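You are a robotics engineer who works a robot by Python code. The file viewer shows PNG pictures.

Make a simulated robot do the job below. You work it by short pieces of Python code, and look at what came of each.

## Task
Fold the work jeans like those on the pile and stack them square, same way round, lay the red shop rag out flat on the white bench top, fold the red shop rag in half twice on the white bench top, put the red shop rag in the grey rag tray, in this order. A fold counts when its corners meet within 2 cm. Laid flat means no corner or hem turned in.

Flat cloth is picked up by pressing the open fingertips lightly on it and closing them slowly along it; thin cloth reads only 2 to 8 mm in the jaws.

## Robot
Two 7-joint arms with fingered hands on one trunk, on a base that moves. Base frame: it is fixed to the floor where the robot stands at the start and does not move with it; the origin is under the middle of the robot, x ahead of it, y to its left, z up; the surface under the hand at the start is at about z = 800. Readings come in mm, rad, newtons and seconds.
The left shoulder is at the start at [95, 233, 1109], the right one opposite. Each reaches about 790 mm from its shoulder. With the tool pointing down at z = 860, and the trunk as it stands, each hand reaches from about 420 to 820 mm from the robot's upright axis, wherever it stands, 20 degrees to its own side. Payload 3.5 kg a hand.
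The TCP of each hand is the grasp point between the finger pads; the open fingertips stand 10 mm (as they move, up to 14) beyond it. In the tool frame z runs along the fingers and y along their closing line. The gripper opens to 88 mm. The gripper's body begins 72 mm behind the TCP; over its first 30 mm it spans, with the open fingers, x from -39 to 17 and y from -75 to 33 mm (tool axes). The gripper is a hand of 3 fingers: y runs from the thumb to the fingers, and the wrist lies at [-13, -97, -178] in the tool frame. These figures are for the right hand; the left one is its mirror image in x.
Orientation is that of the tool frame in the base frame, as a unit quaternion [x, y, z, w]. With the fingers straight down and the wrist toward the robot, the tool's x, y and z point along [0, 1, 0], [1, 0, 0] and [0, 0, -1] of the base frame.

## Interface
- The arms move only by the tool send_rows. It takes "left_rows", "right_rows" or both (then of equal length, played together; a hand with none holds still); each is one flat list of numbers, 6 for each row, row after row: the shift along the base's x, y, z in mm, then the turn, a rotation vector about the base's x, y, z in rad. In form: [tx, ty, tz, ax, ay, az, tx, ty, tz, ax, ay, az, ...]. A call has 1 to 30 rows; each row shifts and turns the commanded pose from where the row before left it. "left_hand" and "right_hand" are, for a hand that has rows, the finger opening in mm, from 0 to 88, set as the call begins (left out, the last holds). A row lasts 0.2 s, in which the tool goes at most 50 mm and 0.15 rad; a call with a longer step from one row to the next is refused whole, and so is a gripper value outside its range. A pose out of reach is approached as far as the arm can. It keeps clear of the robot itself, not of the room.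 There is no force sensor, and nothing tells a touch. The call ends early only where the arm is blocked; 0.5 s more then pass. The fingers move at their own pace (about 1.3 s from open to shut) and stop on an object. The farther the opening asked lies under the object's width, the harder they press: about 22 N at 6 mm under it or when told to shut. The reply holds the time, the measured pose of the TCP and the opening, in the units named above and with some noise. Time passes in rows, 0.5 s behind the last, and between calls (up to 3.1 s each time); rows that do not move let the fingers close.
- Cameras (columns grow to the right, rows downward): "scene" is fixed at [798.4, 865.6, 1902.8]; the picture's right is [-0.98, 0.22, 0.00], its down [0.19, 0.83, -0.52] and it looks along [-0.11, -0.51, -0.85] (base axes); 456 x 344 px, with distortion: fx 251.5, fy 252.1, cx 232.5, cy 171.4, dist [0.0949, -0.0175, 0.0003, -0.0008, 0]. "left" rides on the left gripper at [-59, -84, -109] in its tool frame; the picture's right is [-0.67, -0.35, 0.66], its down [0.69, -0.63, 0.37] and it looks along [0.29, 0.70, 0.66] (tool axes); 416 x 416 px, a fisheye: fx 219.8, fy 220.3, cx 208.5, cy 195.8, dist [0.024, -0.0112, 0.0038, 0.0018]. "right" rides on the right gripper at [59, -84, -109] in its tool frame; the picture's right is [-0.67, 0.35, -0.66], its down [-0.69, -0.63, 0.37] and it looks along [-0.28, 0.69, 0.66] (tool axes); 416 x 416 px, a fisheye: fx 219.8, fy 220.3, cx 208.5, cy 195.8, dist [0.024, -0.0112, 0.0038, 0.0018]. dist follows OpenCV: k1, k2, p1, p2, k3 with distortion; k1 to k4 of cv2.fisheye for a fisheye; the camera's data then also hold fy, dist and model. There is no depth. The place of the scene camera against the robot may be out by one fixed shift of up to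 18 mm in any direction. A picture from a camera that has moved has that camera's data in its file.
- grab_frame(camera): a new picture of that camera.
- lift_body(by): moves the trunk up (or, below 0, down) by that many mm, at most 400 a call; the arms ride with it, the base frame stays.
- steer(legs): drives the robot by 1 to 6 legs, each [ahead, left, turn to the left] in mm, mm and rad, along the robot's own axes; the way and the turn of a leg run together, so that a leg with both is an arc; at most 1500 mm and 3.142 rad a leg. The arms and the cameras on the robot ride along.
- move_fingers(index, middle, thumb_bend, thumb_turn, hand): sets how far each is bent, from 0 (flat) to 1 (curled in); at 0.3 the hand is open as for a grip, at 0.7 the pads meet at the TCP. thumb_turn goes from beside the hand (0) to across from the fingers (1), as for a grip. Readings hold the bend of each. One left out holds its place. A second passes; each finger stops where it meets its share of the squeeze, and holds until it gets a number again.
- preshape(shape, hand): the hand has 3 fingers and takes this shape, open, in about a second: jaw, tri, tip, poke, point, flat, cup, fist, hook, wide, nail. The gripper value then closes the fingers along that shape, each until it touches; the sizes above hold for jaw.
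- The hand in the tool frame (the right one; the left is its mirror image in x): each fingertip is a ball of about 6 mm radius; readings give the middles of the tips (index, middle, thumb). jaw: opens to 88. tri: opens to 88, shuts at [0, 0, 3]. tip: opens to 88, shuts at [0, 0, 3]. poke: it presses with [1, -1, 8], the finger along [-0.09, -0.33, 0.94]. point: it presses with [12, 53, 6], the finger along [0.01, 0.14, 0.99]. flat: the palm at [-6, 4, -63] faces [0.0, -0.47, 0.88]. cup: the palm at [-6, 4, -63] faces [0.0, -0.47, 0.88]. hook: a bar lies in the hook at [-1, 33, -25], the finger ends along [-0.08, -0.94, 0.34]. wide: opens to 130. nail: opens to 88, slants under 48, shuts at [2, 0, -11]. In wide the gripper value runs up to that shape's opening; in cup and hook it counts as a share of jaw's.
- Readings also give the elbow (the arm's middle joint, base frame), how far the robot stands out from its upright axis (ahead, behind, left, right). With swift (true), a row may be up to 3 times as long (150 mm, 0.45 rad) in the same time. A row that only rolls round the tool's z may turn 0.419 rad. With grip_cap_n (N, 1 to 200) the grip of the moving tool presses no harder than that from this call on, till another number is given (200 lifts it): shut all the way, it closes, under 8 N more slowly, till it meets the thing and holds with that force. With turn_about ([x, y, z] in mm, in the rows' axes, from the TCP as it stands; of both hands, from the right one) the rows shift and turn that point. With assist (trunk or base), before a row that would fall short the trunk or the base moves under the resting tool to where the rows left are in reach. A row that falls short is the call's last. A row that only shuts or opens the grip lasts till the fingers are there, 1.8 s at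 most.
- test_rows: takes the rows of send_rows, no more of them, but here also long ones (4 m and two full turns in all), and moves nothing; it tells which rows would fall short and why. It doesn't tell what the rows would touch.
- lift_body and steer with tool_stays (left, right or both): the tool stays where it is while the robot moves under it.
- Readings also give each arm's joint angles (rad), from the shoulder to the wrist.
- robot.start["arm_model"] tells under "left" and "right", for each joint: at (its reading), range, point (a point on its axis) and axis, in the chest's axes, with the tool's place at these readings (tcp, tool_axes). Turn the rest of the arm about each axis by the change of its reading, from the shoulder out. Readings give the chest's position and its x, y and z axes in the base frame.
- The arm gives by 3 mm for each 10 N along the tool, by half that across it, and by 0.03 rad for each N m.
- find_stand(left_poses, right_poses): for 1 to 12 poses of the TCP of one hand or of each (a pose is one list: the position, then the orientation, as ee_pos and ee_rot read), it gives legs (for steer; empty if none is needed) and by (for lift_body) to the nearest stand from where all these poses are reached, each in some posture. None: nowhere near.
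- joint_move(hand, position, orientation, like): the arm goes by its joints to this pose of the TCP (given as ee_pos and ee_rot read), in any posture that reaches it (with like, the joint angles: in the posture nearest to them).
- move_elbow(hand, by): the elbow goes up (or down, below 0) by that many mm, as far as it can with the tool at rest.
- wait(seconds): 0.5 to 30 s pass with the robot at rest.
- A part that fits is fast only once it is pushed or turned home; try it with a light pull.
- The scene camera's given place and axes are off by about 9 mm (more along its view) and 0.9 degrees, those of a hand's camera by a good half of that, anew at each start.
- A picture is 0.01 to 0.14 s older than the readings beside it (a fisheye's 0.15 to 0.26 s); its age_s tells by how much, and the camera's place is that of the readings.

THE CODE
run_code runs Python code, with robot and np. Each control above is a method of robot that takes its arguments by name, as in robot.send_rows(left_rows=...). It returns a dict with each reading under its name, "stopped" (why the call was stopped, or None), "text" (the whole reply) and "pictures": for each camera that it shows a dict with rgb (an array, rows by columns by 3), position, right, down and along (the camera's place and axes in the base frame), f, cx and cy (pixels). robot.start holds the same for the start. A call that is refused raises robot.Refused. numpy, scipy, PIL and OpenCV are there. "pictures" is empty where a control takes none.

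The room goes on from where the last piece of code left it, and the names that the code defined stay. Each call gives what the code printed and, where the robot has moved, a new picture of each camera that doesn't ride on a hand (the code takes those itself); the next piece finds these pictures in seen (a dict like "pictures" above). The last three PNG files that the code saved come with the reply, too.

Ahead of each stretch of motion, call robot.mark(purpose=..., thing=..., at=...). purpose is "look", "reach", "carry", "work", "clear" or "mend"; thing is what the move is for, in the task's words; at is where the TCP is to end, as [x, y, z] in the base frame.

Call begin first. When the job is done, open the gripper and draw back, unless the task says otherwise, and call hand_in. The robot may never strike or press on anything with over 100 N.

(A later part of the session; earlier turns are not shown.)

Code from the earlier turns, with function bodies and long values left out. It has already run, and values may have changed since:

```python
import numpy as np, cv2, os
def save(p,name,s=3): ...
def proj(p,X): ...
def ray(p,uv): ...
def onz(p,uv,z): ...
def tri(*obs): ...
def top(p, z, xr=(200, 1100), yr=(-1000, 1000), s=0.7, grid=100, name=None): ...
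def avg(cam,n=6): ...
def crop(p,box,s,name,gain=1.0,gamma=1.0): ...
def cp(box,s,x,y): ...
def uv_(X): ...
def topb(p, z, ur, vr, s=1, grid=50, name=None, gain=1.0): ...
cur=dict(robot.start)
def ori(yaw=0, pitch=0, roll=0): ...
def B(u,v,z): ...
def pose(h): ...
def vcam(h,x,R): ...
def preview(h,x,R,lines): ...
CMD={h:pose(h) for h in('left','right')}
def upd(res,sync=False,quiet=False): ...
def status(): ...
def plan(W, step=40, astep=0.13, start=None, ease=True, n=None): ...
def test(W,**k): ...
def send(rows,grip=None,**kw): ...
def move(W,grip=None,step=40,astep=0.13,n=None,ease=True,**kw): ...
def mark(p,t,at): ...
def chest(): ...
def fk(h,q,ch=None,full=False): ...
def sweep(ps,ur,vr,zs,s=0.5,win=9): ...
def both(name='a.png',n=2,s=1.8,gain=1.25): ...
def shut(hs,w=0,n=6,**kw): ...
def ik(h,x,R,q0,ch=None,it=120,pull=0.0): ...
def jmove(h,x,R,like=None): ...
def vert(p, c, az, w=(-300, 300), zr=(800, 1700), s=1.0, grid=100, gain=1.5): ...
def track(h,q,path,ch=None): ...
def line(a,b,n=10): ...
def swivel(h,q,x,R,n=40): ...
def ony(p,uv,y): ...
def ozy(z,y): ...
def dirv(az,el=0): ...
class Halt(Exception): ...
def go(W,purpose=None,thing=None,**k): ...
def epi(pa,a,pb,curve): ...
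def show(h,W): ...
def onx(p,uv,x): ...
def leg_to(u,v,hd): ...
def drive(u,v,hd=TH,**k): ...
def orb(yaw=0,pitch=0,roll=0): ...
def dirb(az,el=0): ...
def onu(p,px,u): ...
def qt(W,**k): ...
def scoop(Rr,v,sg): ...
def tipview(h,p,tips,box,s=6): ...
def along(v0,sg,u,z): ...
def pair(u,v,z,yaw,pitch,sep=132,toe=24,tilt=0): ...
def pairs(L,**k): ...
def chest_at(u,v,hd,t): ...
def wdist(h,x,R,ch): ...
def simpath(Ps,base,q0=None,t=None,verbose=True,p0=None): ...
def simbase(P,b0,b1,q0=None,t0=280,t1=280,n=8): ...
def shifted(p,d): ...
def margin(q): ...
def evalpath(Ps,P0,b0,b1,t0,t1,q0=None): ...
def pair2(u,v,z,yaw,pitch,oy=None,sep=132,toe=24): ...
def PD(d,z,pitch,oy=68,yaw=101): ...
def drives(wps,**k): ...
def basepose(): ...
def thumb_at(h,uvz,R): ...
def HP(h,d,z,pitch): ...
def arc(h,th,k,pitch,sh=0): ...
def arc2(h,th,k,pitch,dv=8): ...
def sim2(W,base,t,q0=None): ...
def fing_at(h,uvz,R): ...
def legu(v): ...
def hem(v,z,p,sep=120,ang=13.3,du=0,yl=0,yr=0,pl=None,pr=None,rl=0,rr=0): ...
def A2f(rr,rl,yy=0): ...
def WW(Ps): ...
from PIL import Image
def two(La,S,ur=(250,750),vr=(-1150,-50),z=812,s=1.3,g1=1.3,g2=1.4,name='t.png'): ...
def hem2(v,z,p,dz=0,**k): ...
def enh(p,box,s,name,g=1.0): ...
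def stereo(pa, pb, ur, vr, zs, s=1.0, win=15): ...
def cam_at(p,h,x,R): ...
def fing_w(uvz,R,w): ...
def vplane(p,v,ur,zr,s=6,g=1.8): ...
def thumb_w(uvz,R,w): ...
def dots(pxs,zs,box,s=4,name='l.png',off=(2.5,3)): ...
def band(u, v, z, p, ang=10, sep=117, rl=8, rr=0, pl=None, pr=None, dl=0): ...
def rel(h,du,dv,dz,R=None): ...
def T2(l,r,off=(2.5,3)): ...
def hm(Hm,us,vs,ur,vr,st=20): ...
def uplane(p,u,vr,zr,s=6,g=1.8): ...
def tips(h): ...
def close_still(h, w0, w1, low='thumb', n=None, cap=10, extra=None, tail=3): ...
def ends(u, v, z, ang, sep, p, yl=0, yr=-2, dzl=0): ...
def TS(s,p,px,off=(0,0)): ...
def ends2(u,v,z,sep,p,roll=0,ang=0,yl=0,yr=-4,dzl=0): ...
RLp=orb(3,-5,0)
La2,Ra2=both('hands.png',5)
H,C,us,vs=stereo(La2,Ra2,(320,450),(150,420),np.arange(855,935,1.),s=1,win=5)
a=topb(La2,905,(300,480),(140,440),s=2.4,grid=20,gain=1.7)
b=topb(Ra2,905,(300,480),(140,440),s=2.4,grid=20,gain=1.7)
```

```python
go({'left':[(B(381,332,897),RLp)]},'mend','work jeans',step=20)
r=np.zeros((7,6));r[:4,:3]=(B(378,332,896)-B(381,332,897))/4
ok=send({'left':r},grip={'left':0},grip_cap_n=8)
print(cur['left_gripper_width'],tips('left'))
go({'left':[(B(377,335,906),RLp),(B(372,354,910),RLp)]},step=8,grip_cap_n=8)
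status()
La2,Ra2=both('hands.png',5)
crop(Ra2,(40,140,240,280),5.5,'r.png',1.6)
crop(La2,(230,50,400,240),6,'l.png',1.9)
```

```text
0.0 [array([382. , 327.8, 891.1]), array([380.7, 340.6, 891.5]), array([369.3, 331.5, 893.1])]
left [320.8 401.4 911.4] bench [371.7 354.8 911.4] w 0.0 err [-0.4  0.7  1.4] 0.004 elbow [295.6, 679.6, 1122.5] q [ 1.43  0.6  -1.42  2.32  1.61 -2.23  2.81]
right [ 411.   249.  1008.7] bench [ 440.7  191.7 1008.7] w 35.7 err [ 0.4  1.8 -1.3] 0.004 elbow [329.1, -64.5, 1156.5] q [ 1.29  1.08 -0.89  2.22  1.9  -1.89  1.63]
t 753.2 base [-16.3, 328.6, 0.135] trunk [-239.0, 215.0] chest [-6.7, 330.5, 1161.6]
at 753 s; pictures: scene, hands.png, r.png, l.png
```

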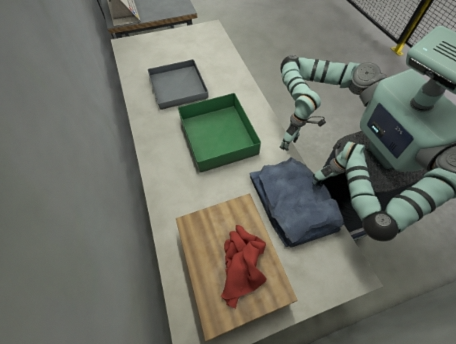

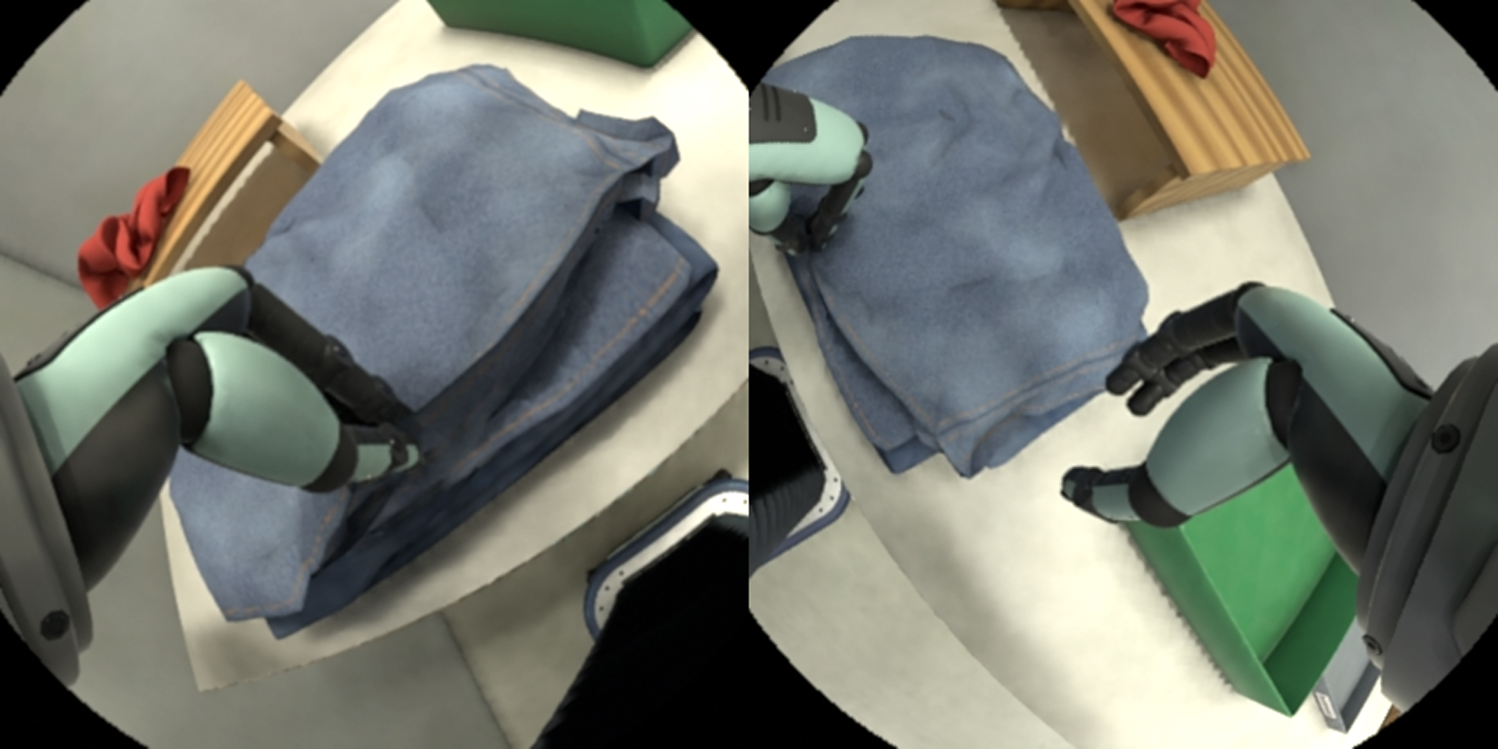

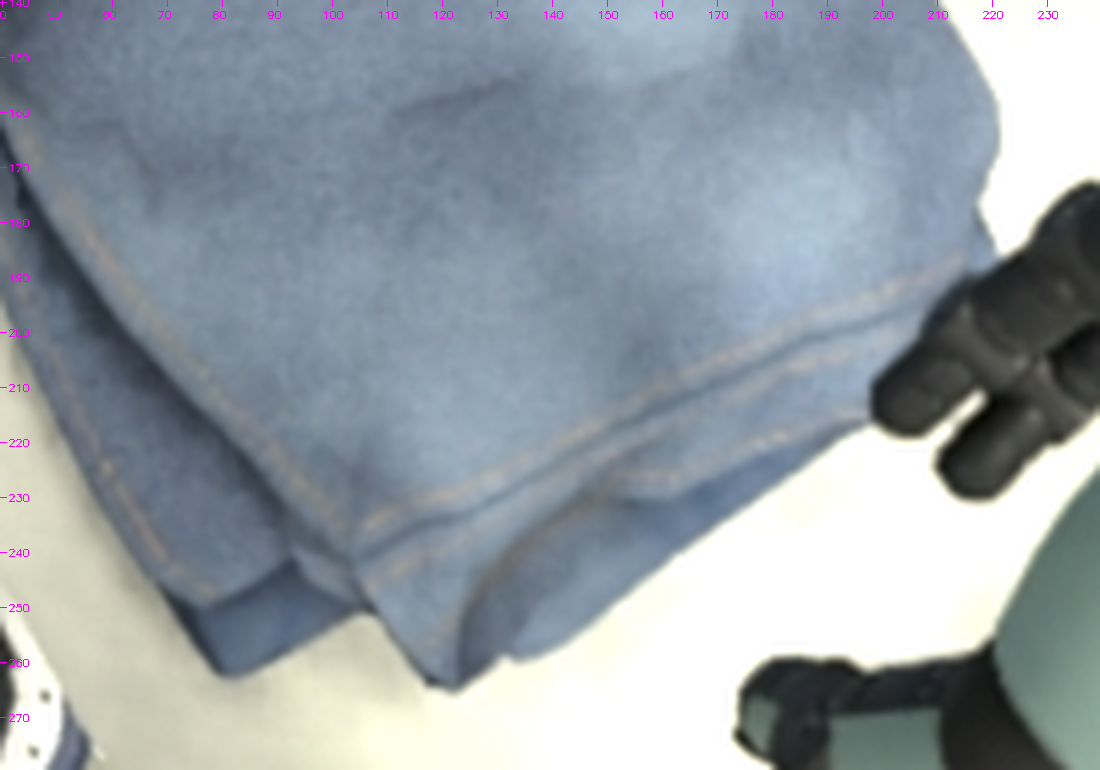

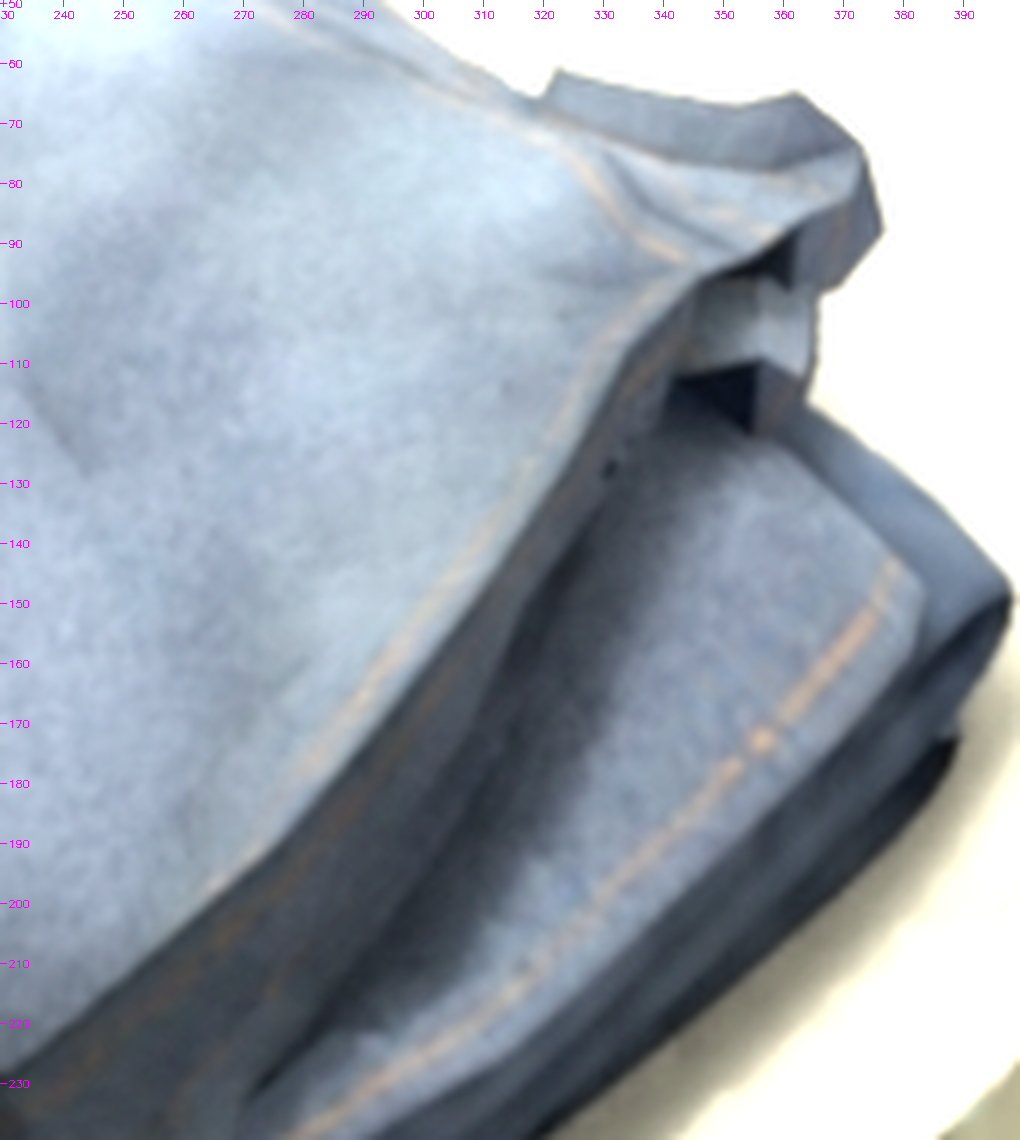

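```python
def T3(l,r):
    X,e=tri((La2,np.array(l,float)),(Ra2,np.array(r,float)));return uv_(X).round(),e
for n,l,r in[('topB',(373,74),(122,265)),('topA',(376.5,88),(117,264)),('topC',(362,65),(131,259)),('lowU',(365,110),(96,245)),('lowU2',(365,110),(104,250)),('F2n',(383,148),(77,250))]:
    print(n,*T3(l,r))
for px in[(365.5,100),(365,110),(363.5,117),(355,122),(356,110)]:
    d=ray(La2,np.array(px,float));o=La2['position'];print(px,[uv_(onz(La2,np.array(px,float),z)).round().tolist() for z in(862,872,882)])
crop(Ra2,(80,215,160,275),13,'r.png',1.8)
crop(La2,(330,55,395,135),13,'l.png',2.1)
```

```text
topB [397. 180. 887.] [0.6, 0.6]
topA [394. 182. 873.] [0.7, 0.7]
topC [408. 181. 891.] [1.3, 1.3]
lowU [383. 213. 882.] [1.3, 1.3]
lowU2 [390. 204. 867.] [0.2, 0.2]
F2n [360. 218. 857.] [1.2, 1.2]
(365.5, 100) [[400.0, 192.0, 862.0], [394.0, 198.0, 872.0], [388.0, 204.0, 882.0]]
(365, 110) [[393.0, 201.0, 862.0], [387.0, 206.0, 872.0], [382.0, 212.0, 882.0]]
(363.5, 117) [[389.0, 208.0, 862.0], [384.0, 213.0, 872.0], [379.0, 218.0, 882.0]]
(355, 122) [[392.0, 216.0, 862.0], [386.0, 221.0, 872.0], [381.0, 226.0, 882.0]]
(356, 110) [[399.0, 206.0, 862.0], [393.0, 211.0, 872.0], [387.0, 217.0, 882.0]]
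at 753 s; pictures: r.png, l.png
```

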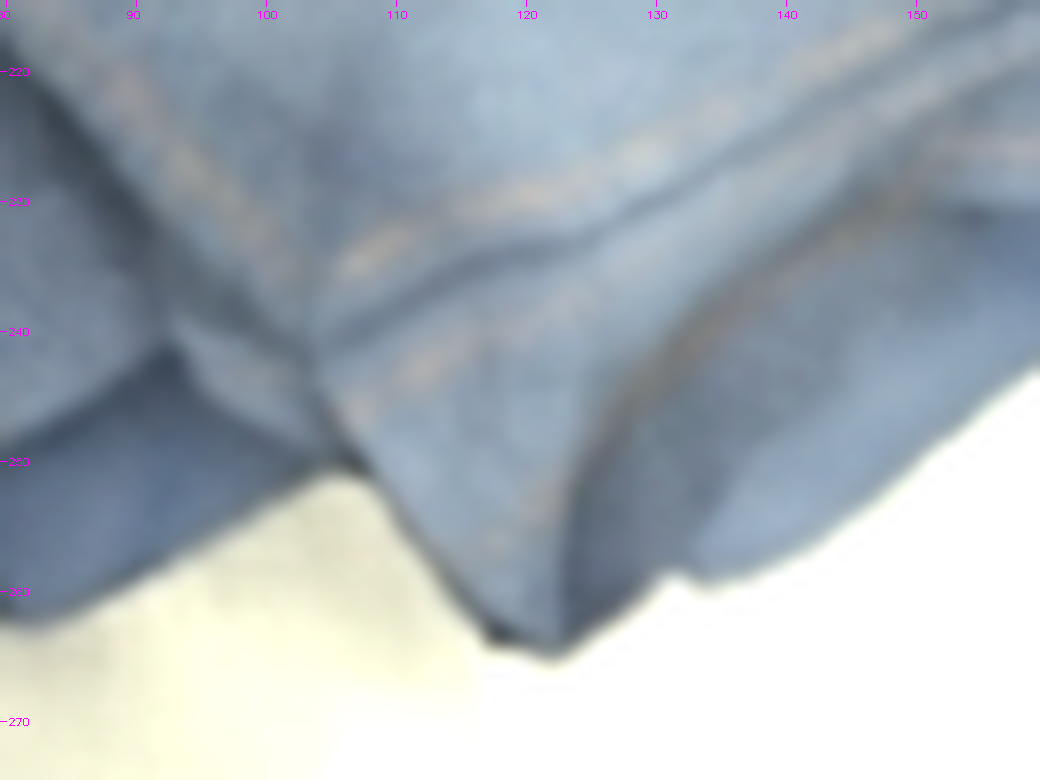

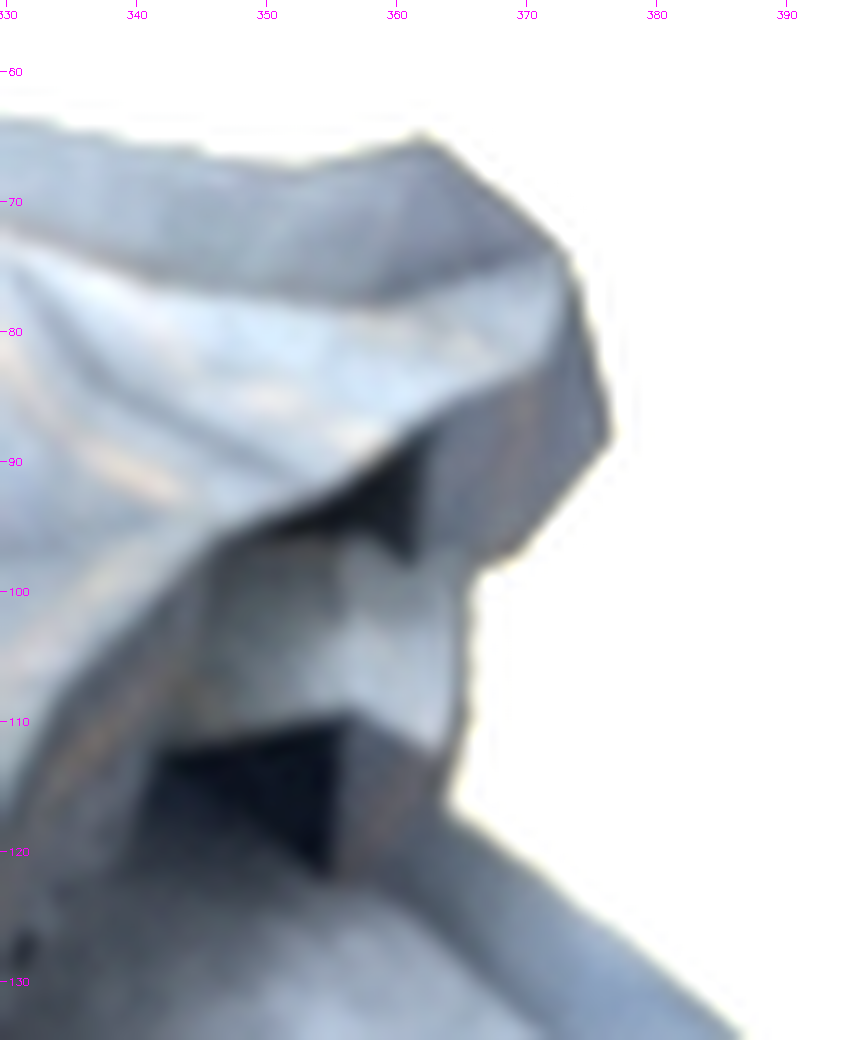

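```python
W={'left':[(B(376,350,924),orb(3,-5,-8)),(B(386,326,924),orb(6,-5,-10)),(B(389,318,903),orb(8,-5,-3))]}
go(W,'mend','work jeans',step=10,grip_cap_n=8)
status()
La2,Ra2=both('hands.png',5)
crop(Ra2,(40,160,240,300),5.5,'r.png',1.6)
crop(La2,(240,70,410,260),6,'l.png',1.9)
```

```text
left [343.3 368.2 902.9] bench [389.5 318.9 902.9] w 0.0 err [ 0.4  0.9 -0.1] 0.003 elbow [301.7, 651.1, 1109.1] q [ 1.43  0.49 -1.4   2.17  1.58 -2.22  2.86]
right [ 411.   249.2 1008.8] bench [ 440.7  191.9 1008.8] w 35.7 err [ 0.4  2.  -1.2] 0.004 elbow [328.9, -66.6, 1156.7] q [ 1.29  1.08 -0.89  2.22  1.9  -1.89  1.62]
t 755.3 base [-16.3, 328.6, 0.135] trunk [-239.0, 215.0] chest [-7.3, 330.6, 1163.8]
at 755 s; pictures: scene, hands.png, r.png, l.png
```

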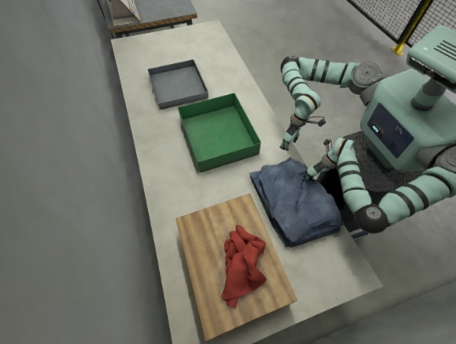

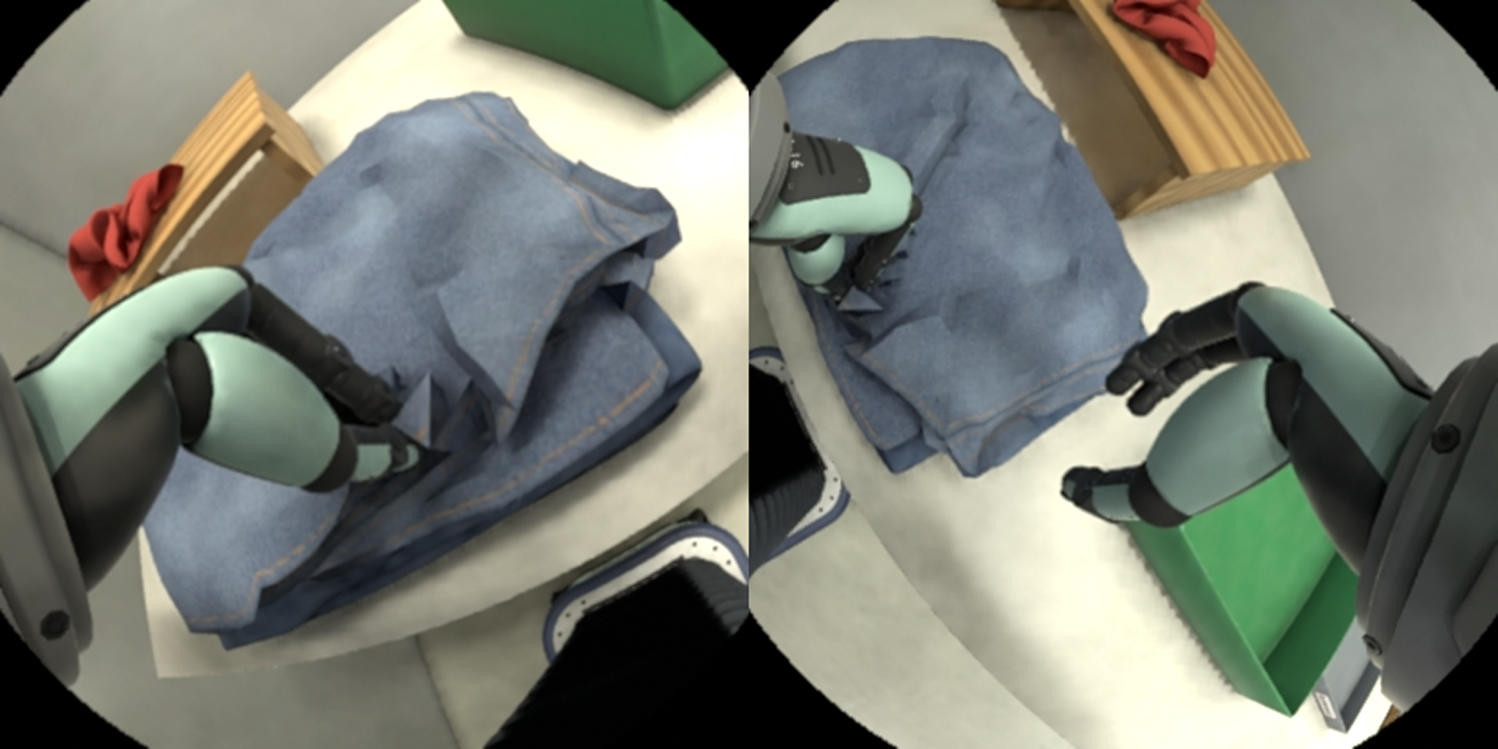

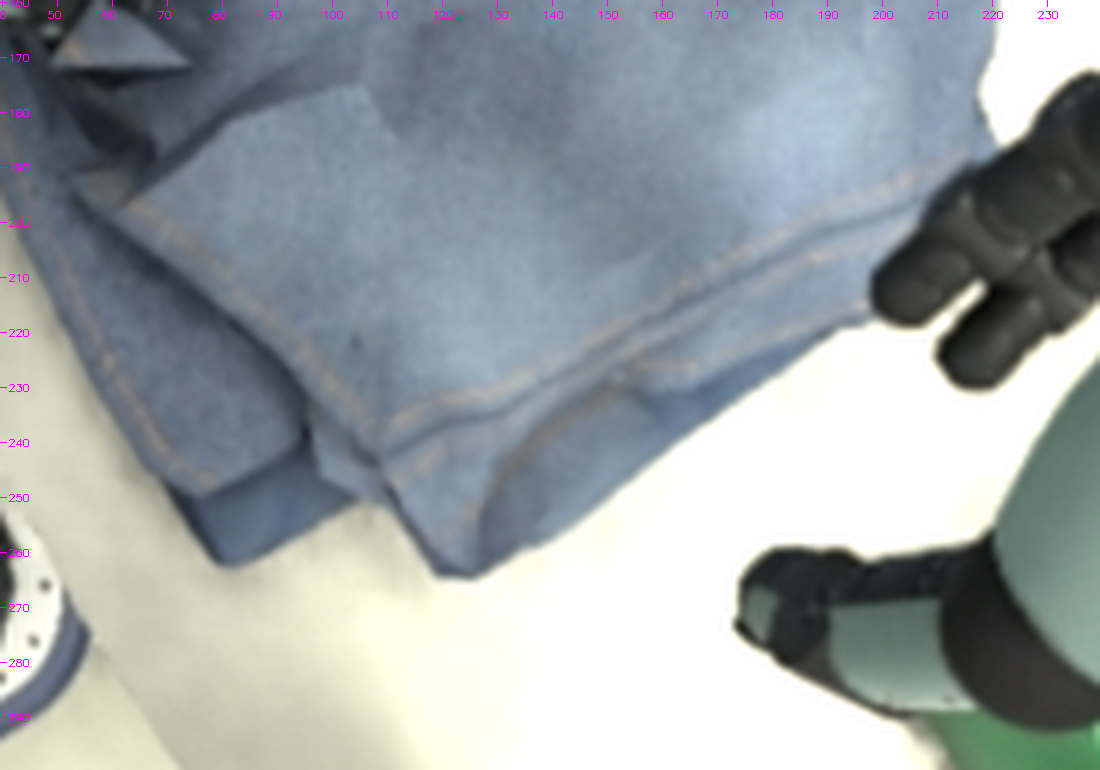

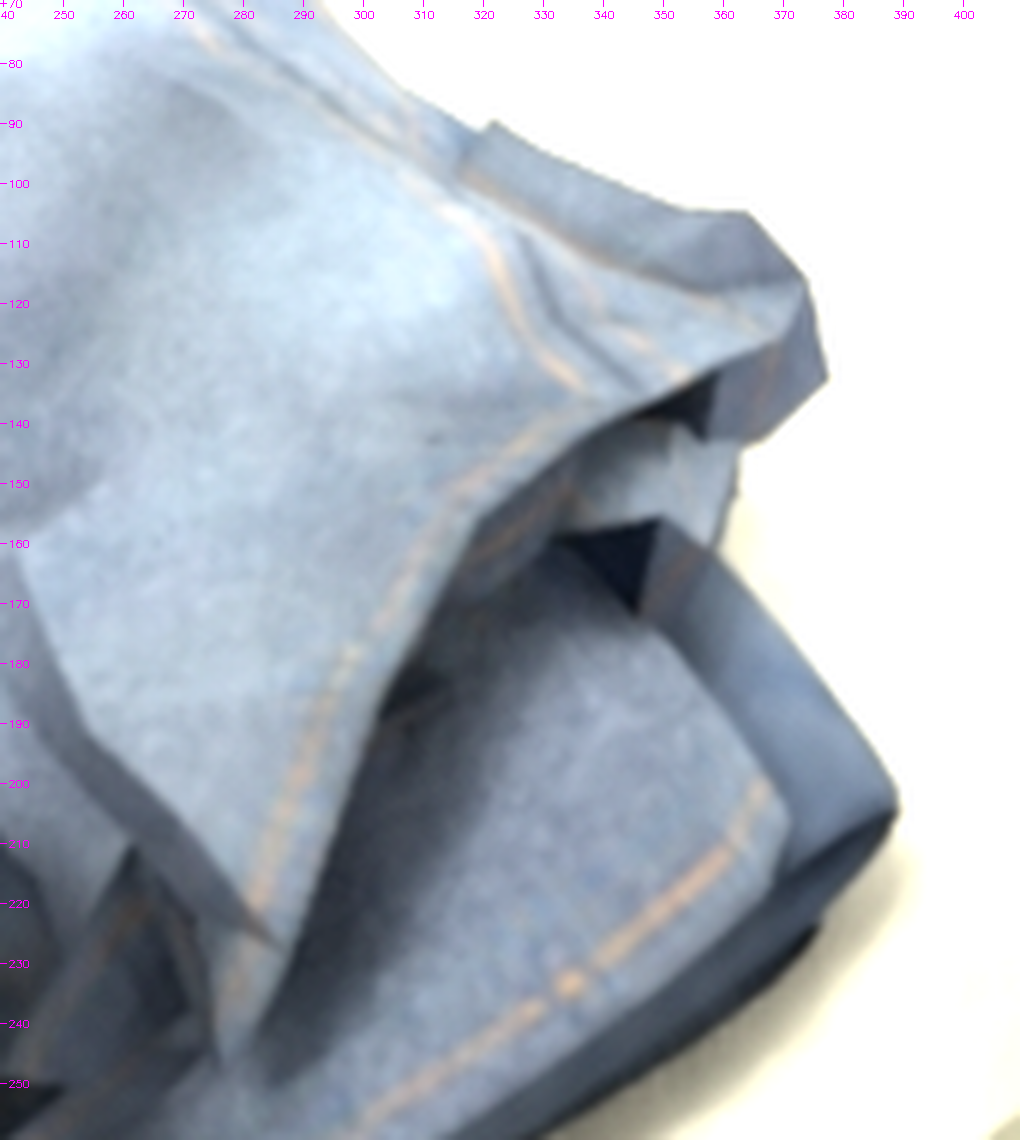

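```python
RLp=orb(3,-5,0)
r1=plan({'left':[(B(389,318,905),CMD['left'][1]),(B(388,316,915),RLp)]},n=3,ease=False)
r2=plan({'left':[(B(386,305,940),RLp),(B(384,282,950),RLp)]},step=20,start={'left':(B(388,316,915),RLp)})
mark('mend','work jeans',B(384,282,950))
ok=send({'left':np.vstack([r1['left'],r2['left']])},grip={'left':38})
status()
La2,Ra2=both('hands.png',5)
crop(La2,(180,110,400,330),5,'l.png',1.9)
H,C,us,vs=stereo(La2,Ra2,(330,460),(150,380),np.arange(855,935,1.),s=1,win=4)
hm(np.where(C>0.5,H,np.nan),us,vs,(340,450),(160,340),st=10)
a=topb(La2,905,(300,480),(140,440),s=2.4,grid=20,gain=1.7);b=topb(Ra2,905,(300,480),(140,440),s=2.4,grid=20,gain=1.7)
Image.fromarray(np.hstack([a,b])).save('t.png')
```

```text
left [343.1 330.4 951.9] bench [384.3 281.5 951.9] w 37.3 err [ 0.3 -0.5  1.9] 0.005 elbow [317.0, 607.5, 1152.1] q [ 1.59  0.39 -1.34  2.1   1.78 -2.26  2.83]
right [ 412.7  248.3 1009.4] bench [ 442.2  190.8 1009.4] w 35.7 err [ 2.1  1.1 -0.6] 0.004 elbow [328.9, -66.6, 1156.7] q [ 1.29  1.08 -0.89  2.22  1.9  -1.89  1.62]
t 757.1 base [-16.3, 328.6, 0.135] trunk [-239.0, 215.0] chest [-7.1, 329.3, 1163.0]
450  855  855  874  885  926  877  891  893  894  896  903  902  880  855  888  921  923  900
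440  864  856  880  892  903  905  908  895  897  896  903  902  900  867  901  901  928  902
430  874  885  875  897  856  917  921  930  897  900  903  904  902  878  913  915  905  902
420  881  891  903  904  863  876  930  934  898  900  902  904  908  884  925  917  910  908
410    .  896  911  916  874  887  897  899  900  901  901  903    .    .  934  928  926  926
400    .    .  932  934  881  895  899  897  902  903  902  902  897  885  882  934  934  934
390  885    .    .    .    .  891  896  899  901  901  902  885  884    .    .  855  859  855
380  881  893    .    .    .    .  896  896  896  898  887  877  880  855    .  868  873  869
370  905  913  890  886  897  881  885  886  889  855  860  861    .  861    .  890  896  907
360  913  925  934  910    .    .  894  905  920    .    .    .    .    .    .  884  855    .
350    .  934    .    .    .    .  898  901    .    .  894  896    .    .    .  877  855    .
     340  330  320  310  300  290  280  270  260  250  240  230  220  210  200  190  180  170
at 757 s; pictures: scene, hands.png, l.png, t.png
```

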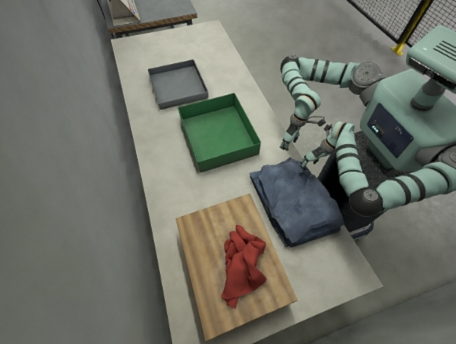

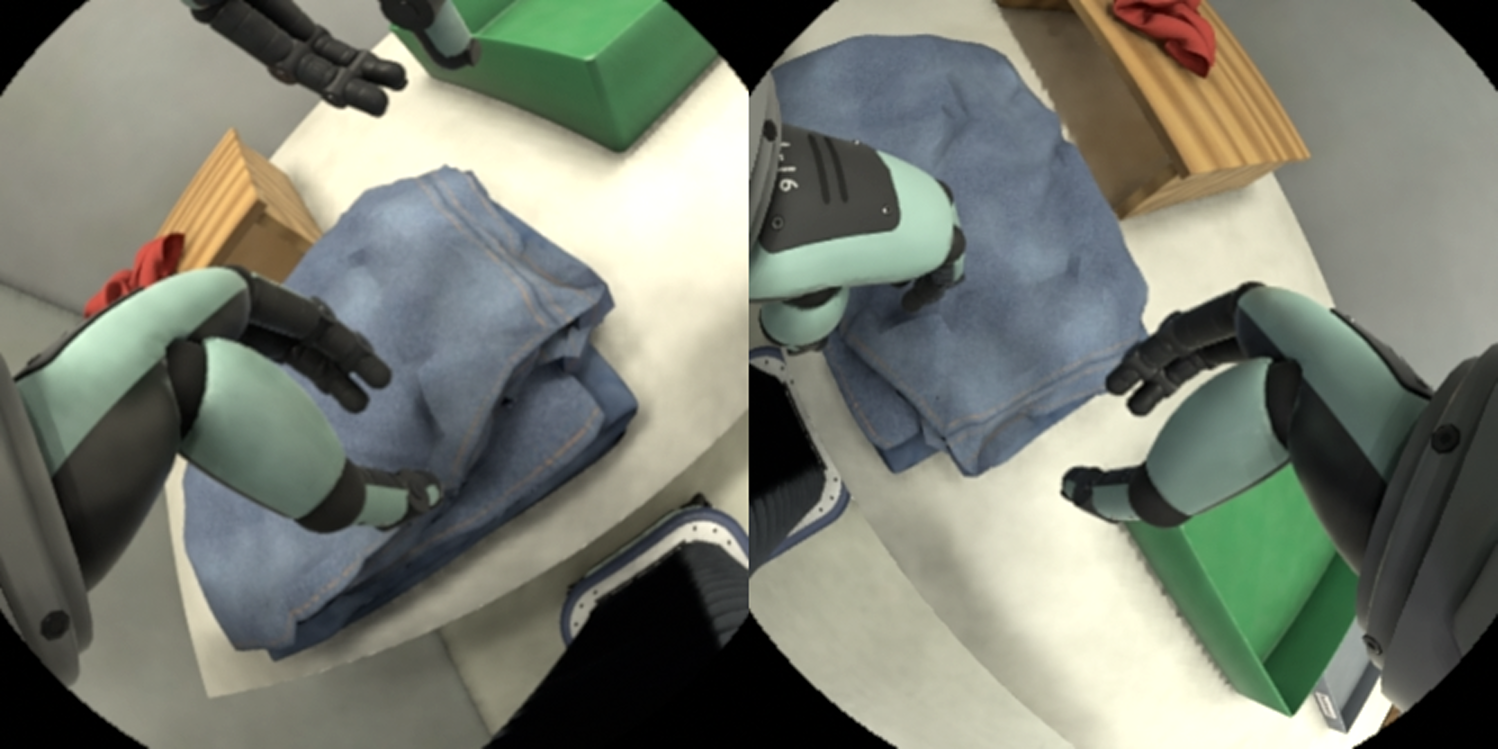

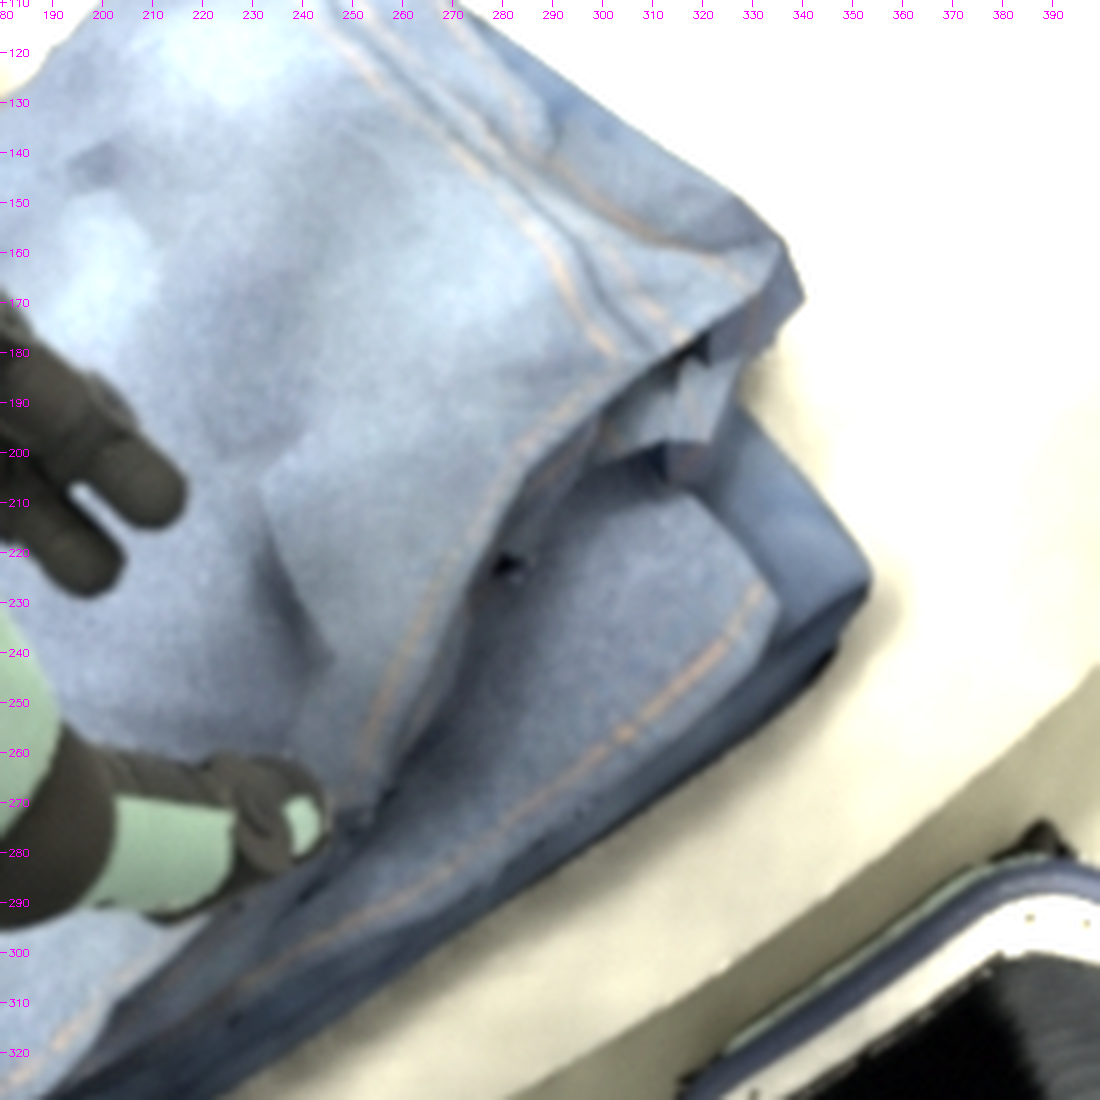

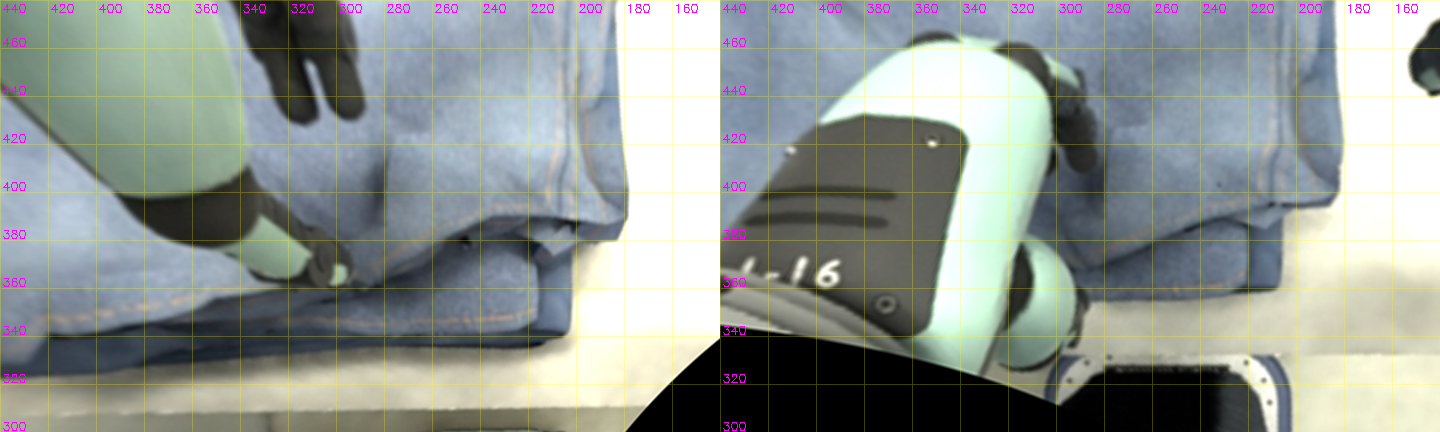

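```python
RLp=orb(-3,8,0)
go({'left':[(B(380,271,915),RLp),(B(380,270,900),RLp)]},'mend','work jeans',step=18)
r=np.zeros((6,6));r[:3,:3]=(B(378,270,899.5)-B(380,270,900))/3
ok=send({'left':r},grip={'left':0},grip_cap_n=8)
print(cur['left_gripper_width'],tips('left'))
go({'left':[(B(379,274,912),RLp),(B(378,288,920),RLp)]},step=8,grip_cap_n=8)
status()
La2,Ra2=both('hands.png',5)
crop(Ra2,(40,160,240,300),5.5,'r.png',1.6)
crop(La2,(200,110,400,310),5.5,'l.png',1.9)
```

```text
0.0 [array([380.7, 267.1, 898.2]), array([378.9, 279.3, 896.5]), array([375.5, 271.4, 897. ])]
left [337.3 335.7 920.9] bench [379.2 287.5 920.9] w 0.0 err [ 1.3 -0.3  0.9] 0.006 elbow [314.6, 603.7, 1129.9] q [ 1.55  0.36 -1.52  2.21  1.51 -2.36  2.95]
right [ 412.6  248.3 1009.4] bench [ 442.1  190.8 1009.4] w 35.7 err [ 2.   1.1 -0.6] 0.004 elbow [328.9, -66.6, 1156.7] q [ 1.29  1.08 -0.89  2.22  1.9  -1.89  1.62]
t 762.8 base [-16.3, 328.6, 0.135] trunk [-239.0, 215.0] chest [-7.3, 329.4, 1162.9]
at 765 s; pictures: scene, hands.png, r.png, l.png
```

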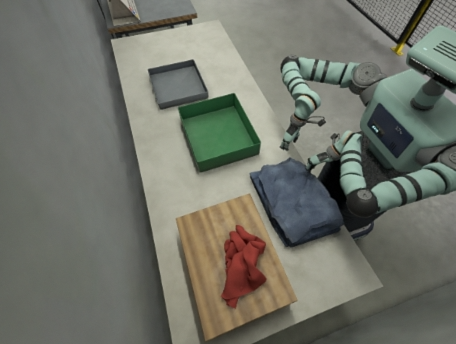

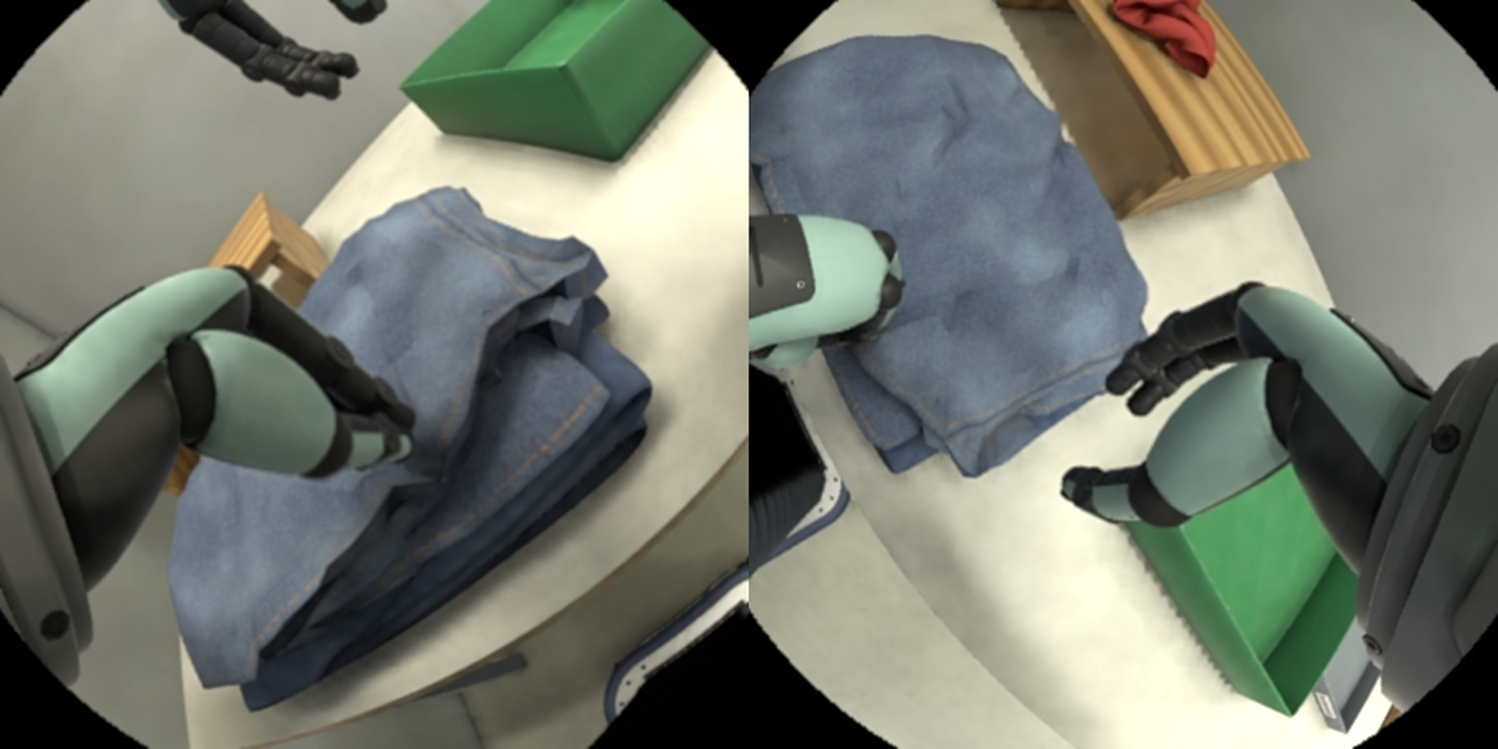

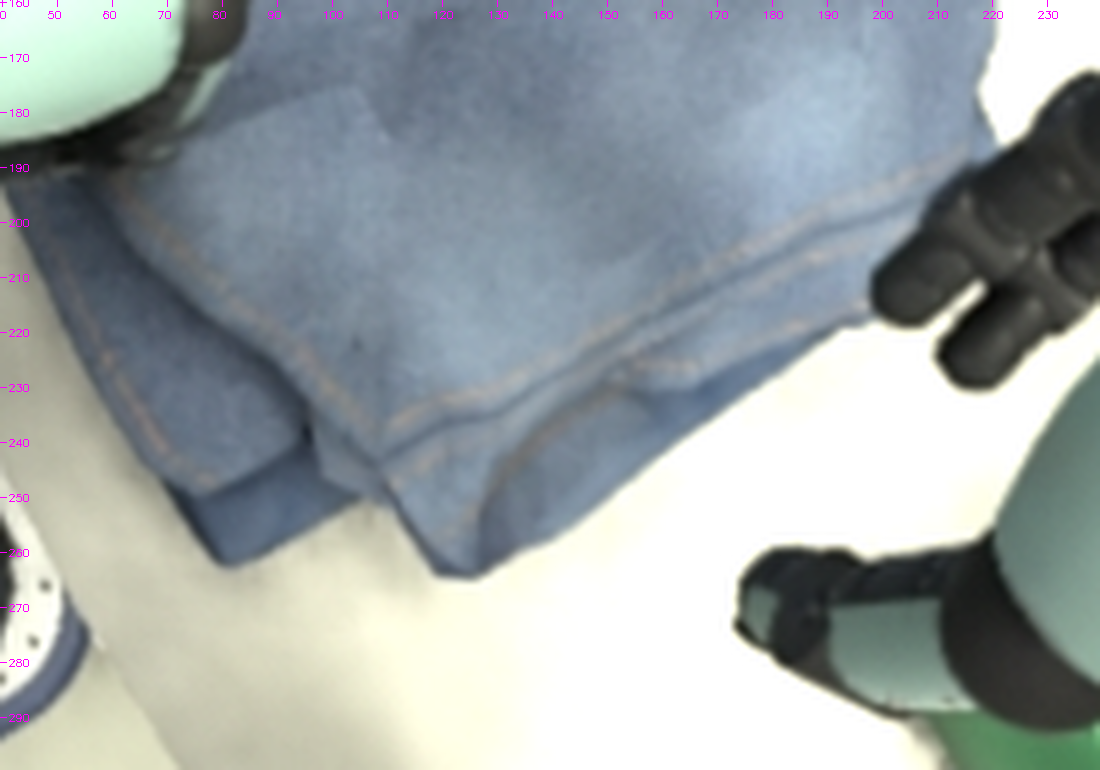

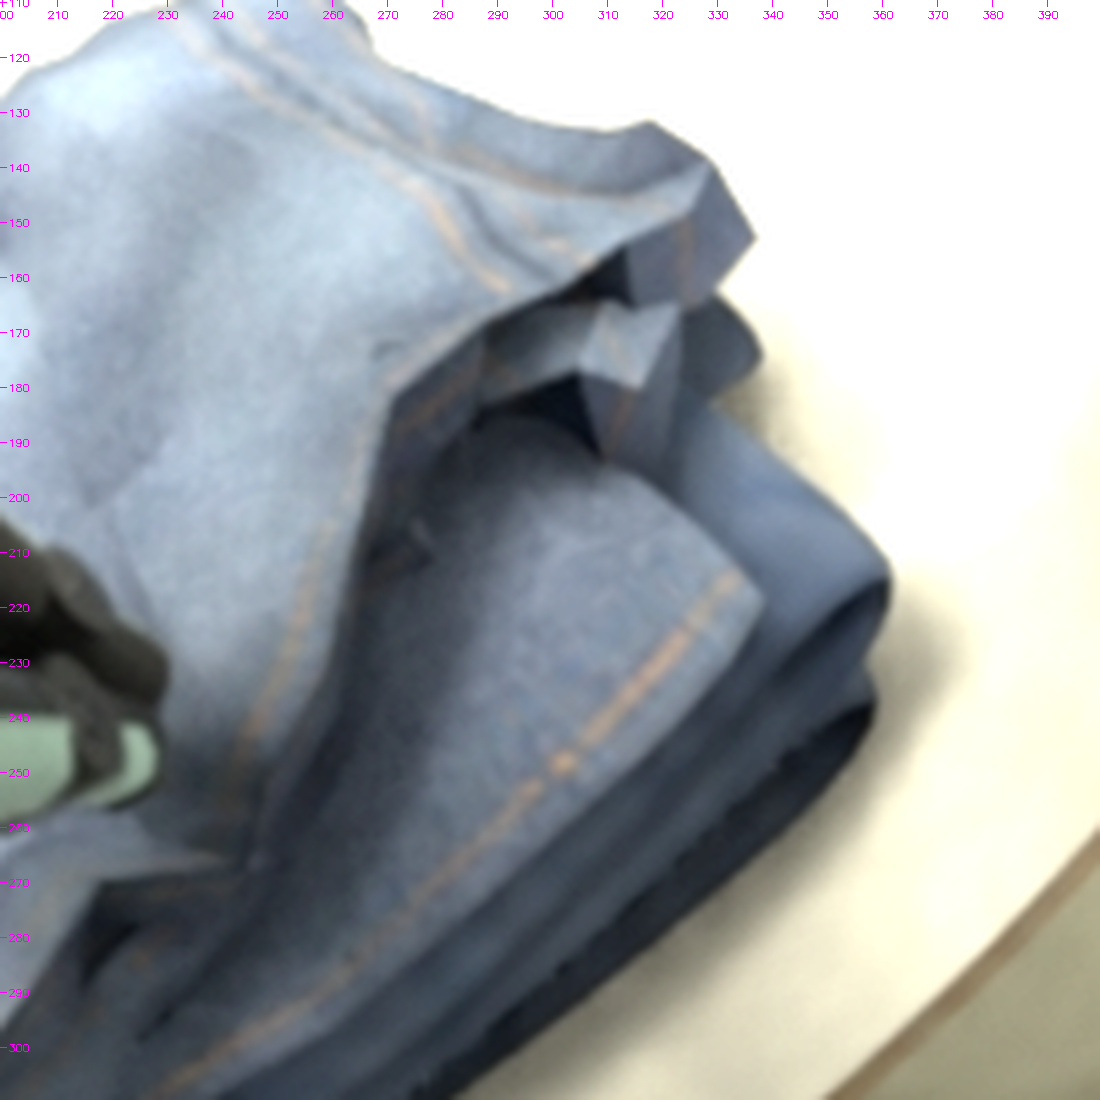

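```python
print('pile F2',T3((361,212),(82,263)),'top',T3((329,138),(125,264)),T3((337,153),(119,264)),'low',T3((316,180),(98,246)),T3((323,165),(107,250)))
print([uv_(onz(La2,np.array((338,175.)),z)).round() for z in (830,845,858)])
RR=orb(86,42,0)
W={'right':[(B(415,150,950),orb(58,18,0)),(thumb_w((388,160,874),RR,46),RR)]}
print(qt(W))
go(W,'mend','work jeans',grip={'right':46},step=32)
status();print(tips('right'))
La2,Ra2=both('hands.png',5)
Image.fromarray(vplane(Ra2,205,(340,500),(835,935),s=7,g=1.9)).save('v.png')
```

```text
pile F2 (array([358., 198., 832.]), [2.0, 2.0]) top (array([402., 175., 879.]), [2.9, 2.9]) (array([398., 177., 863.]), [2.3, 2.3]) low (array([386., 210., 874.]), [1.9, 1.9]) (array([392., 198., 873.]), [4.2, 4.2])
[array([403., 182., 830.]), array([393., 186., 845.]), array([384., 189., 858.])]
every row is in reach
left [337.1 335.5 920.9] bench [379.  287.3 920.9] w 0.0 err [ 1.1 -0.5  0.9] 0.006 elbow [313.4, 603.2, 1128.7] q [ 1.55  0.36 -1.52  2.21  1.51 -2.36  2.94]
right [361.8 232.  897.7] bench [389.6 181.4 897.7] w 44.4 err [0.  1.2 1.4] 0.006 elbow [140.5, -107.0, 948.5] q [ 0.17  0.82 -0.23  1.95  2.42 -1.25 -0.96]
t 770.1 base [-16.3, 328.6, 0.135] trunk [-239.0, 215.0] chest [-8.2, 329.2, 1163.3]
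[array([386.3, 205.6, 914.2]), array([400.2, 204.7, 915.4]), array([388.2, 161.3, 876.3])]
at 772 s; pictures: scene, hands.png, v.png
```

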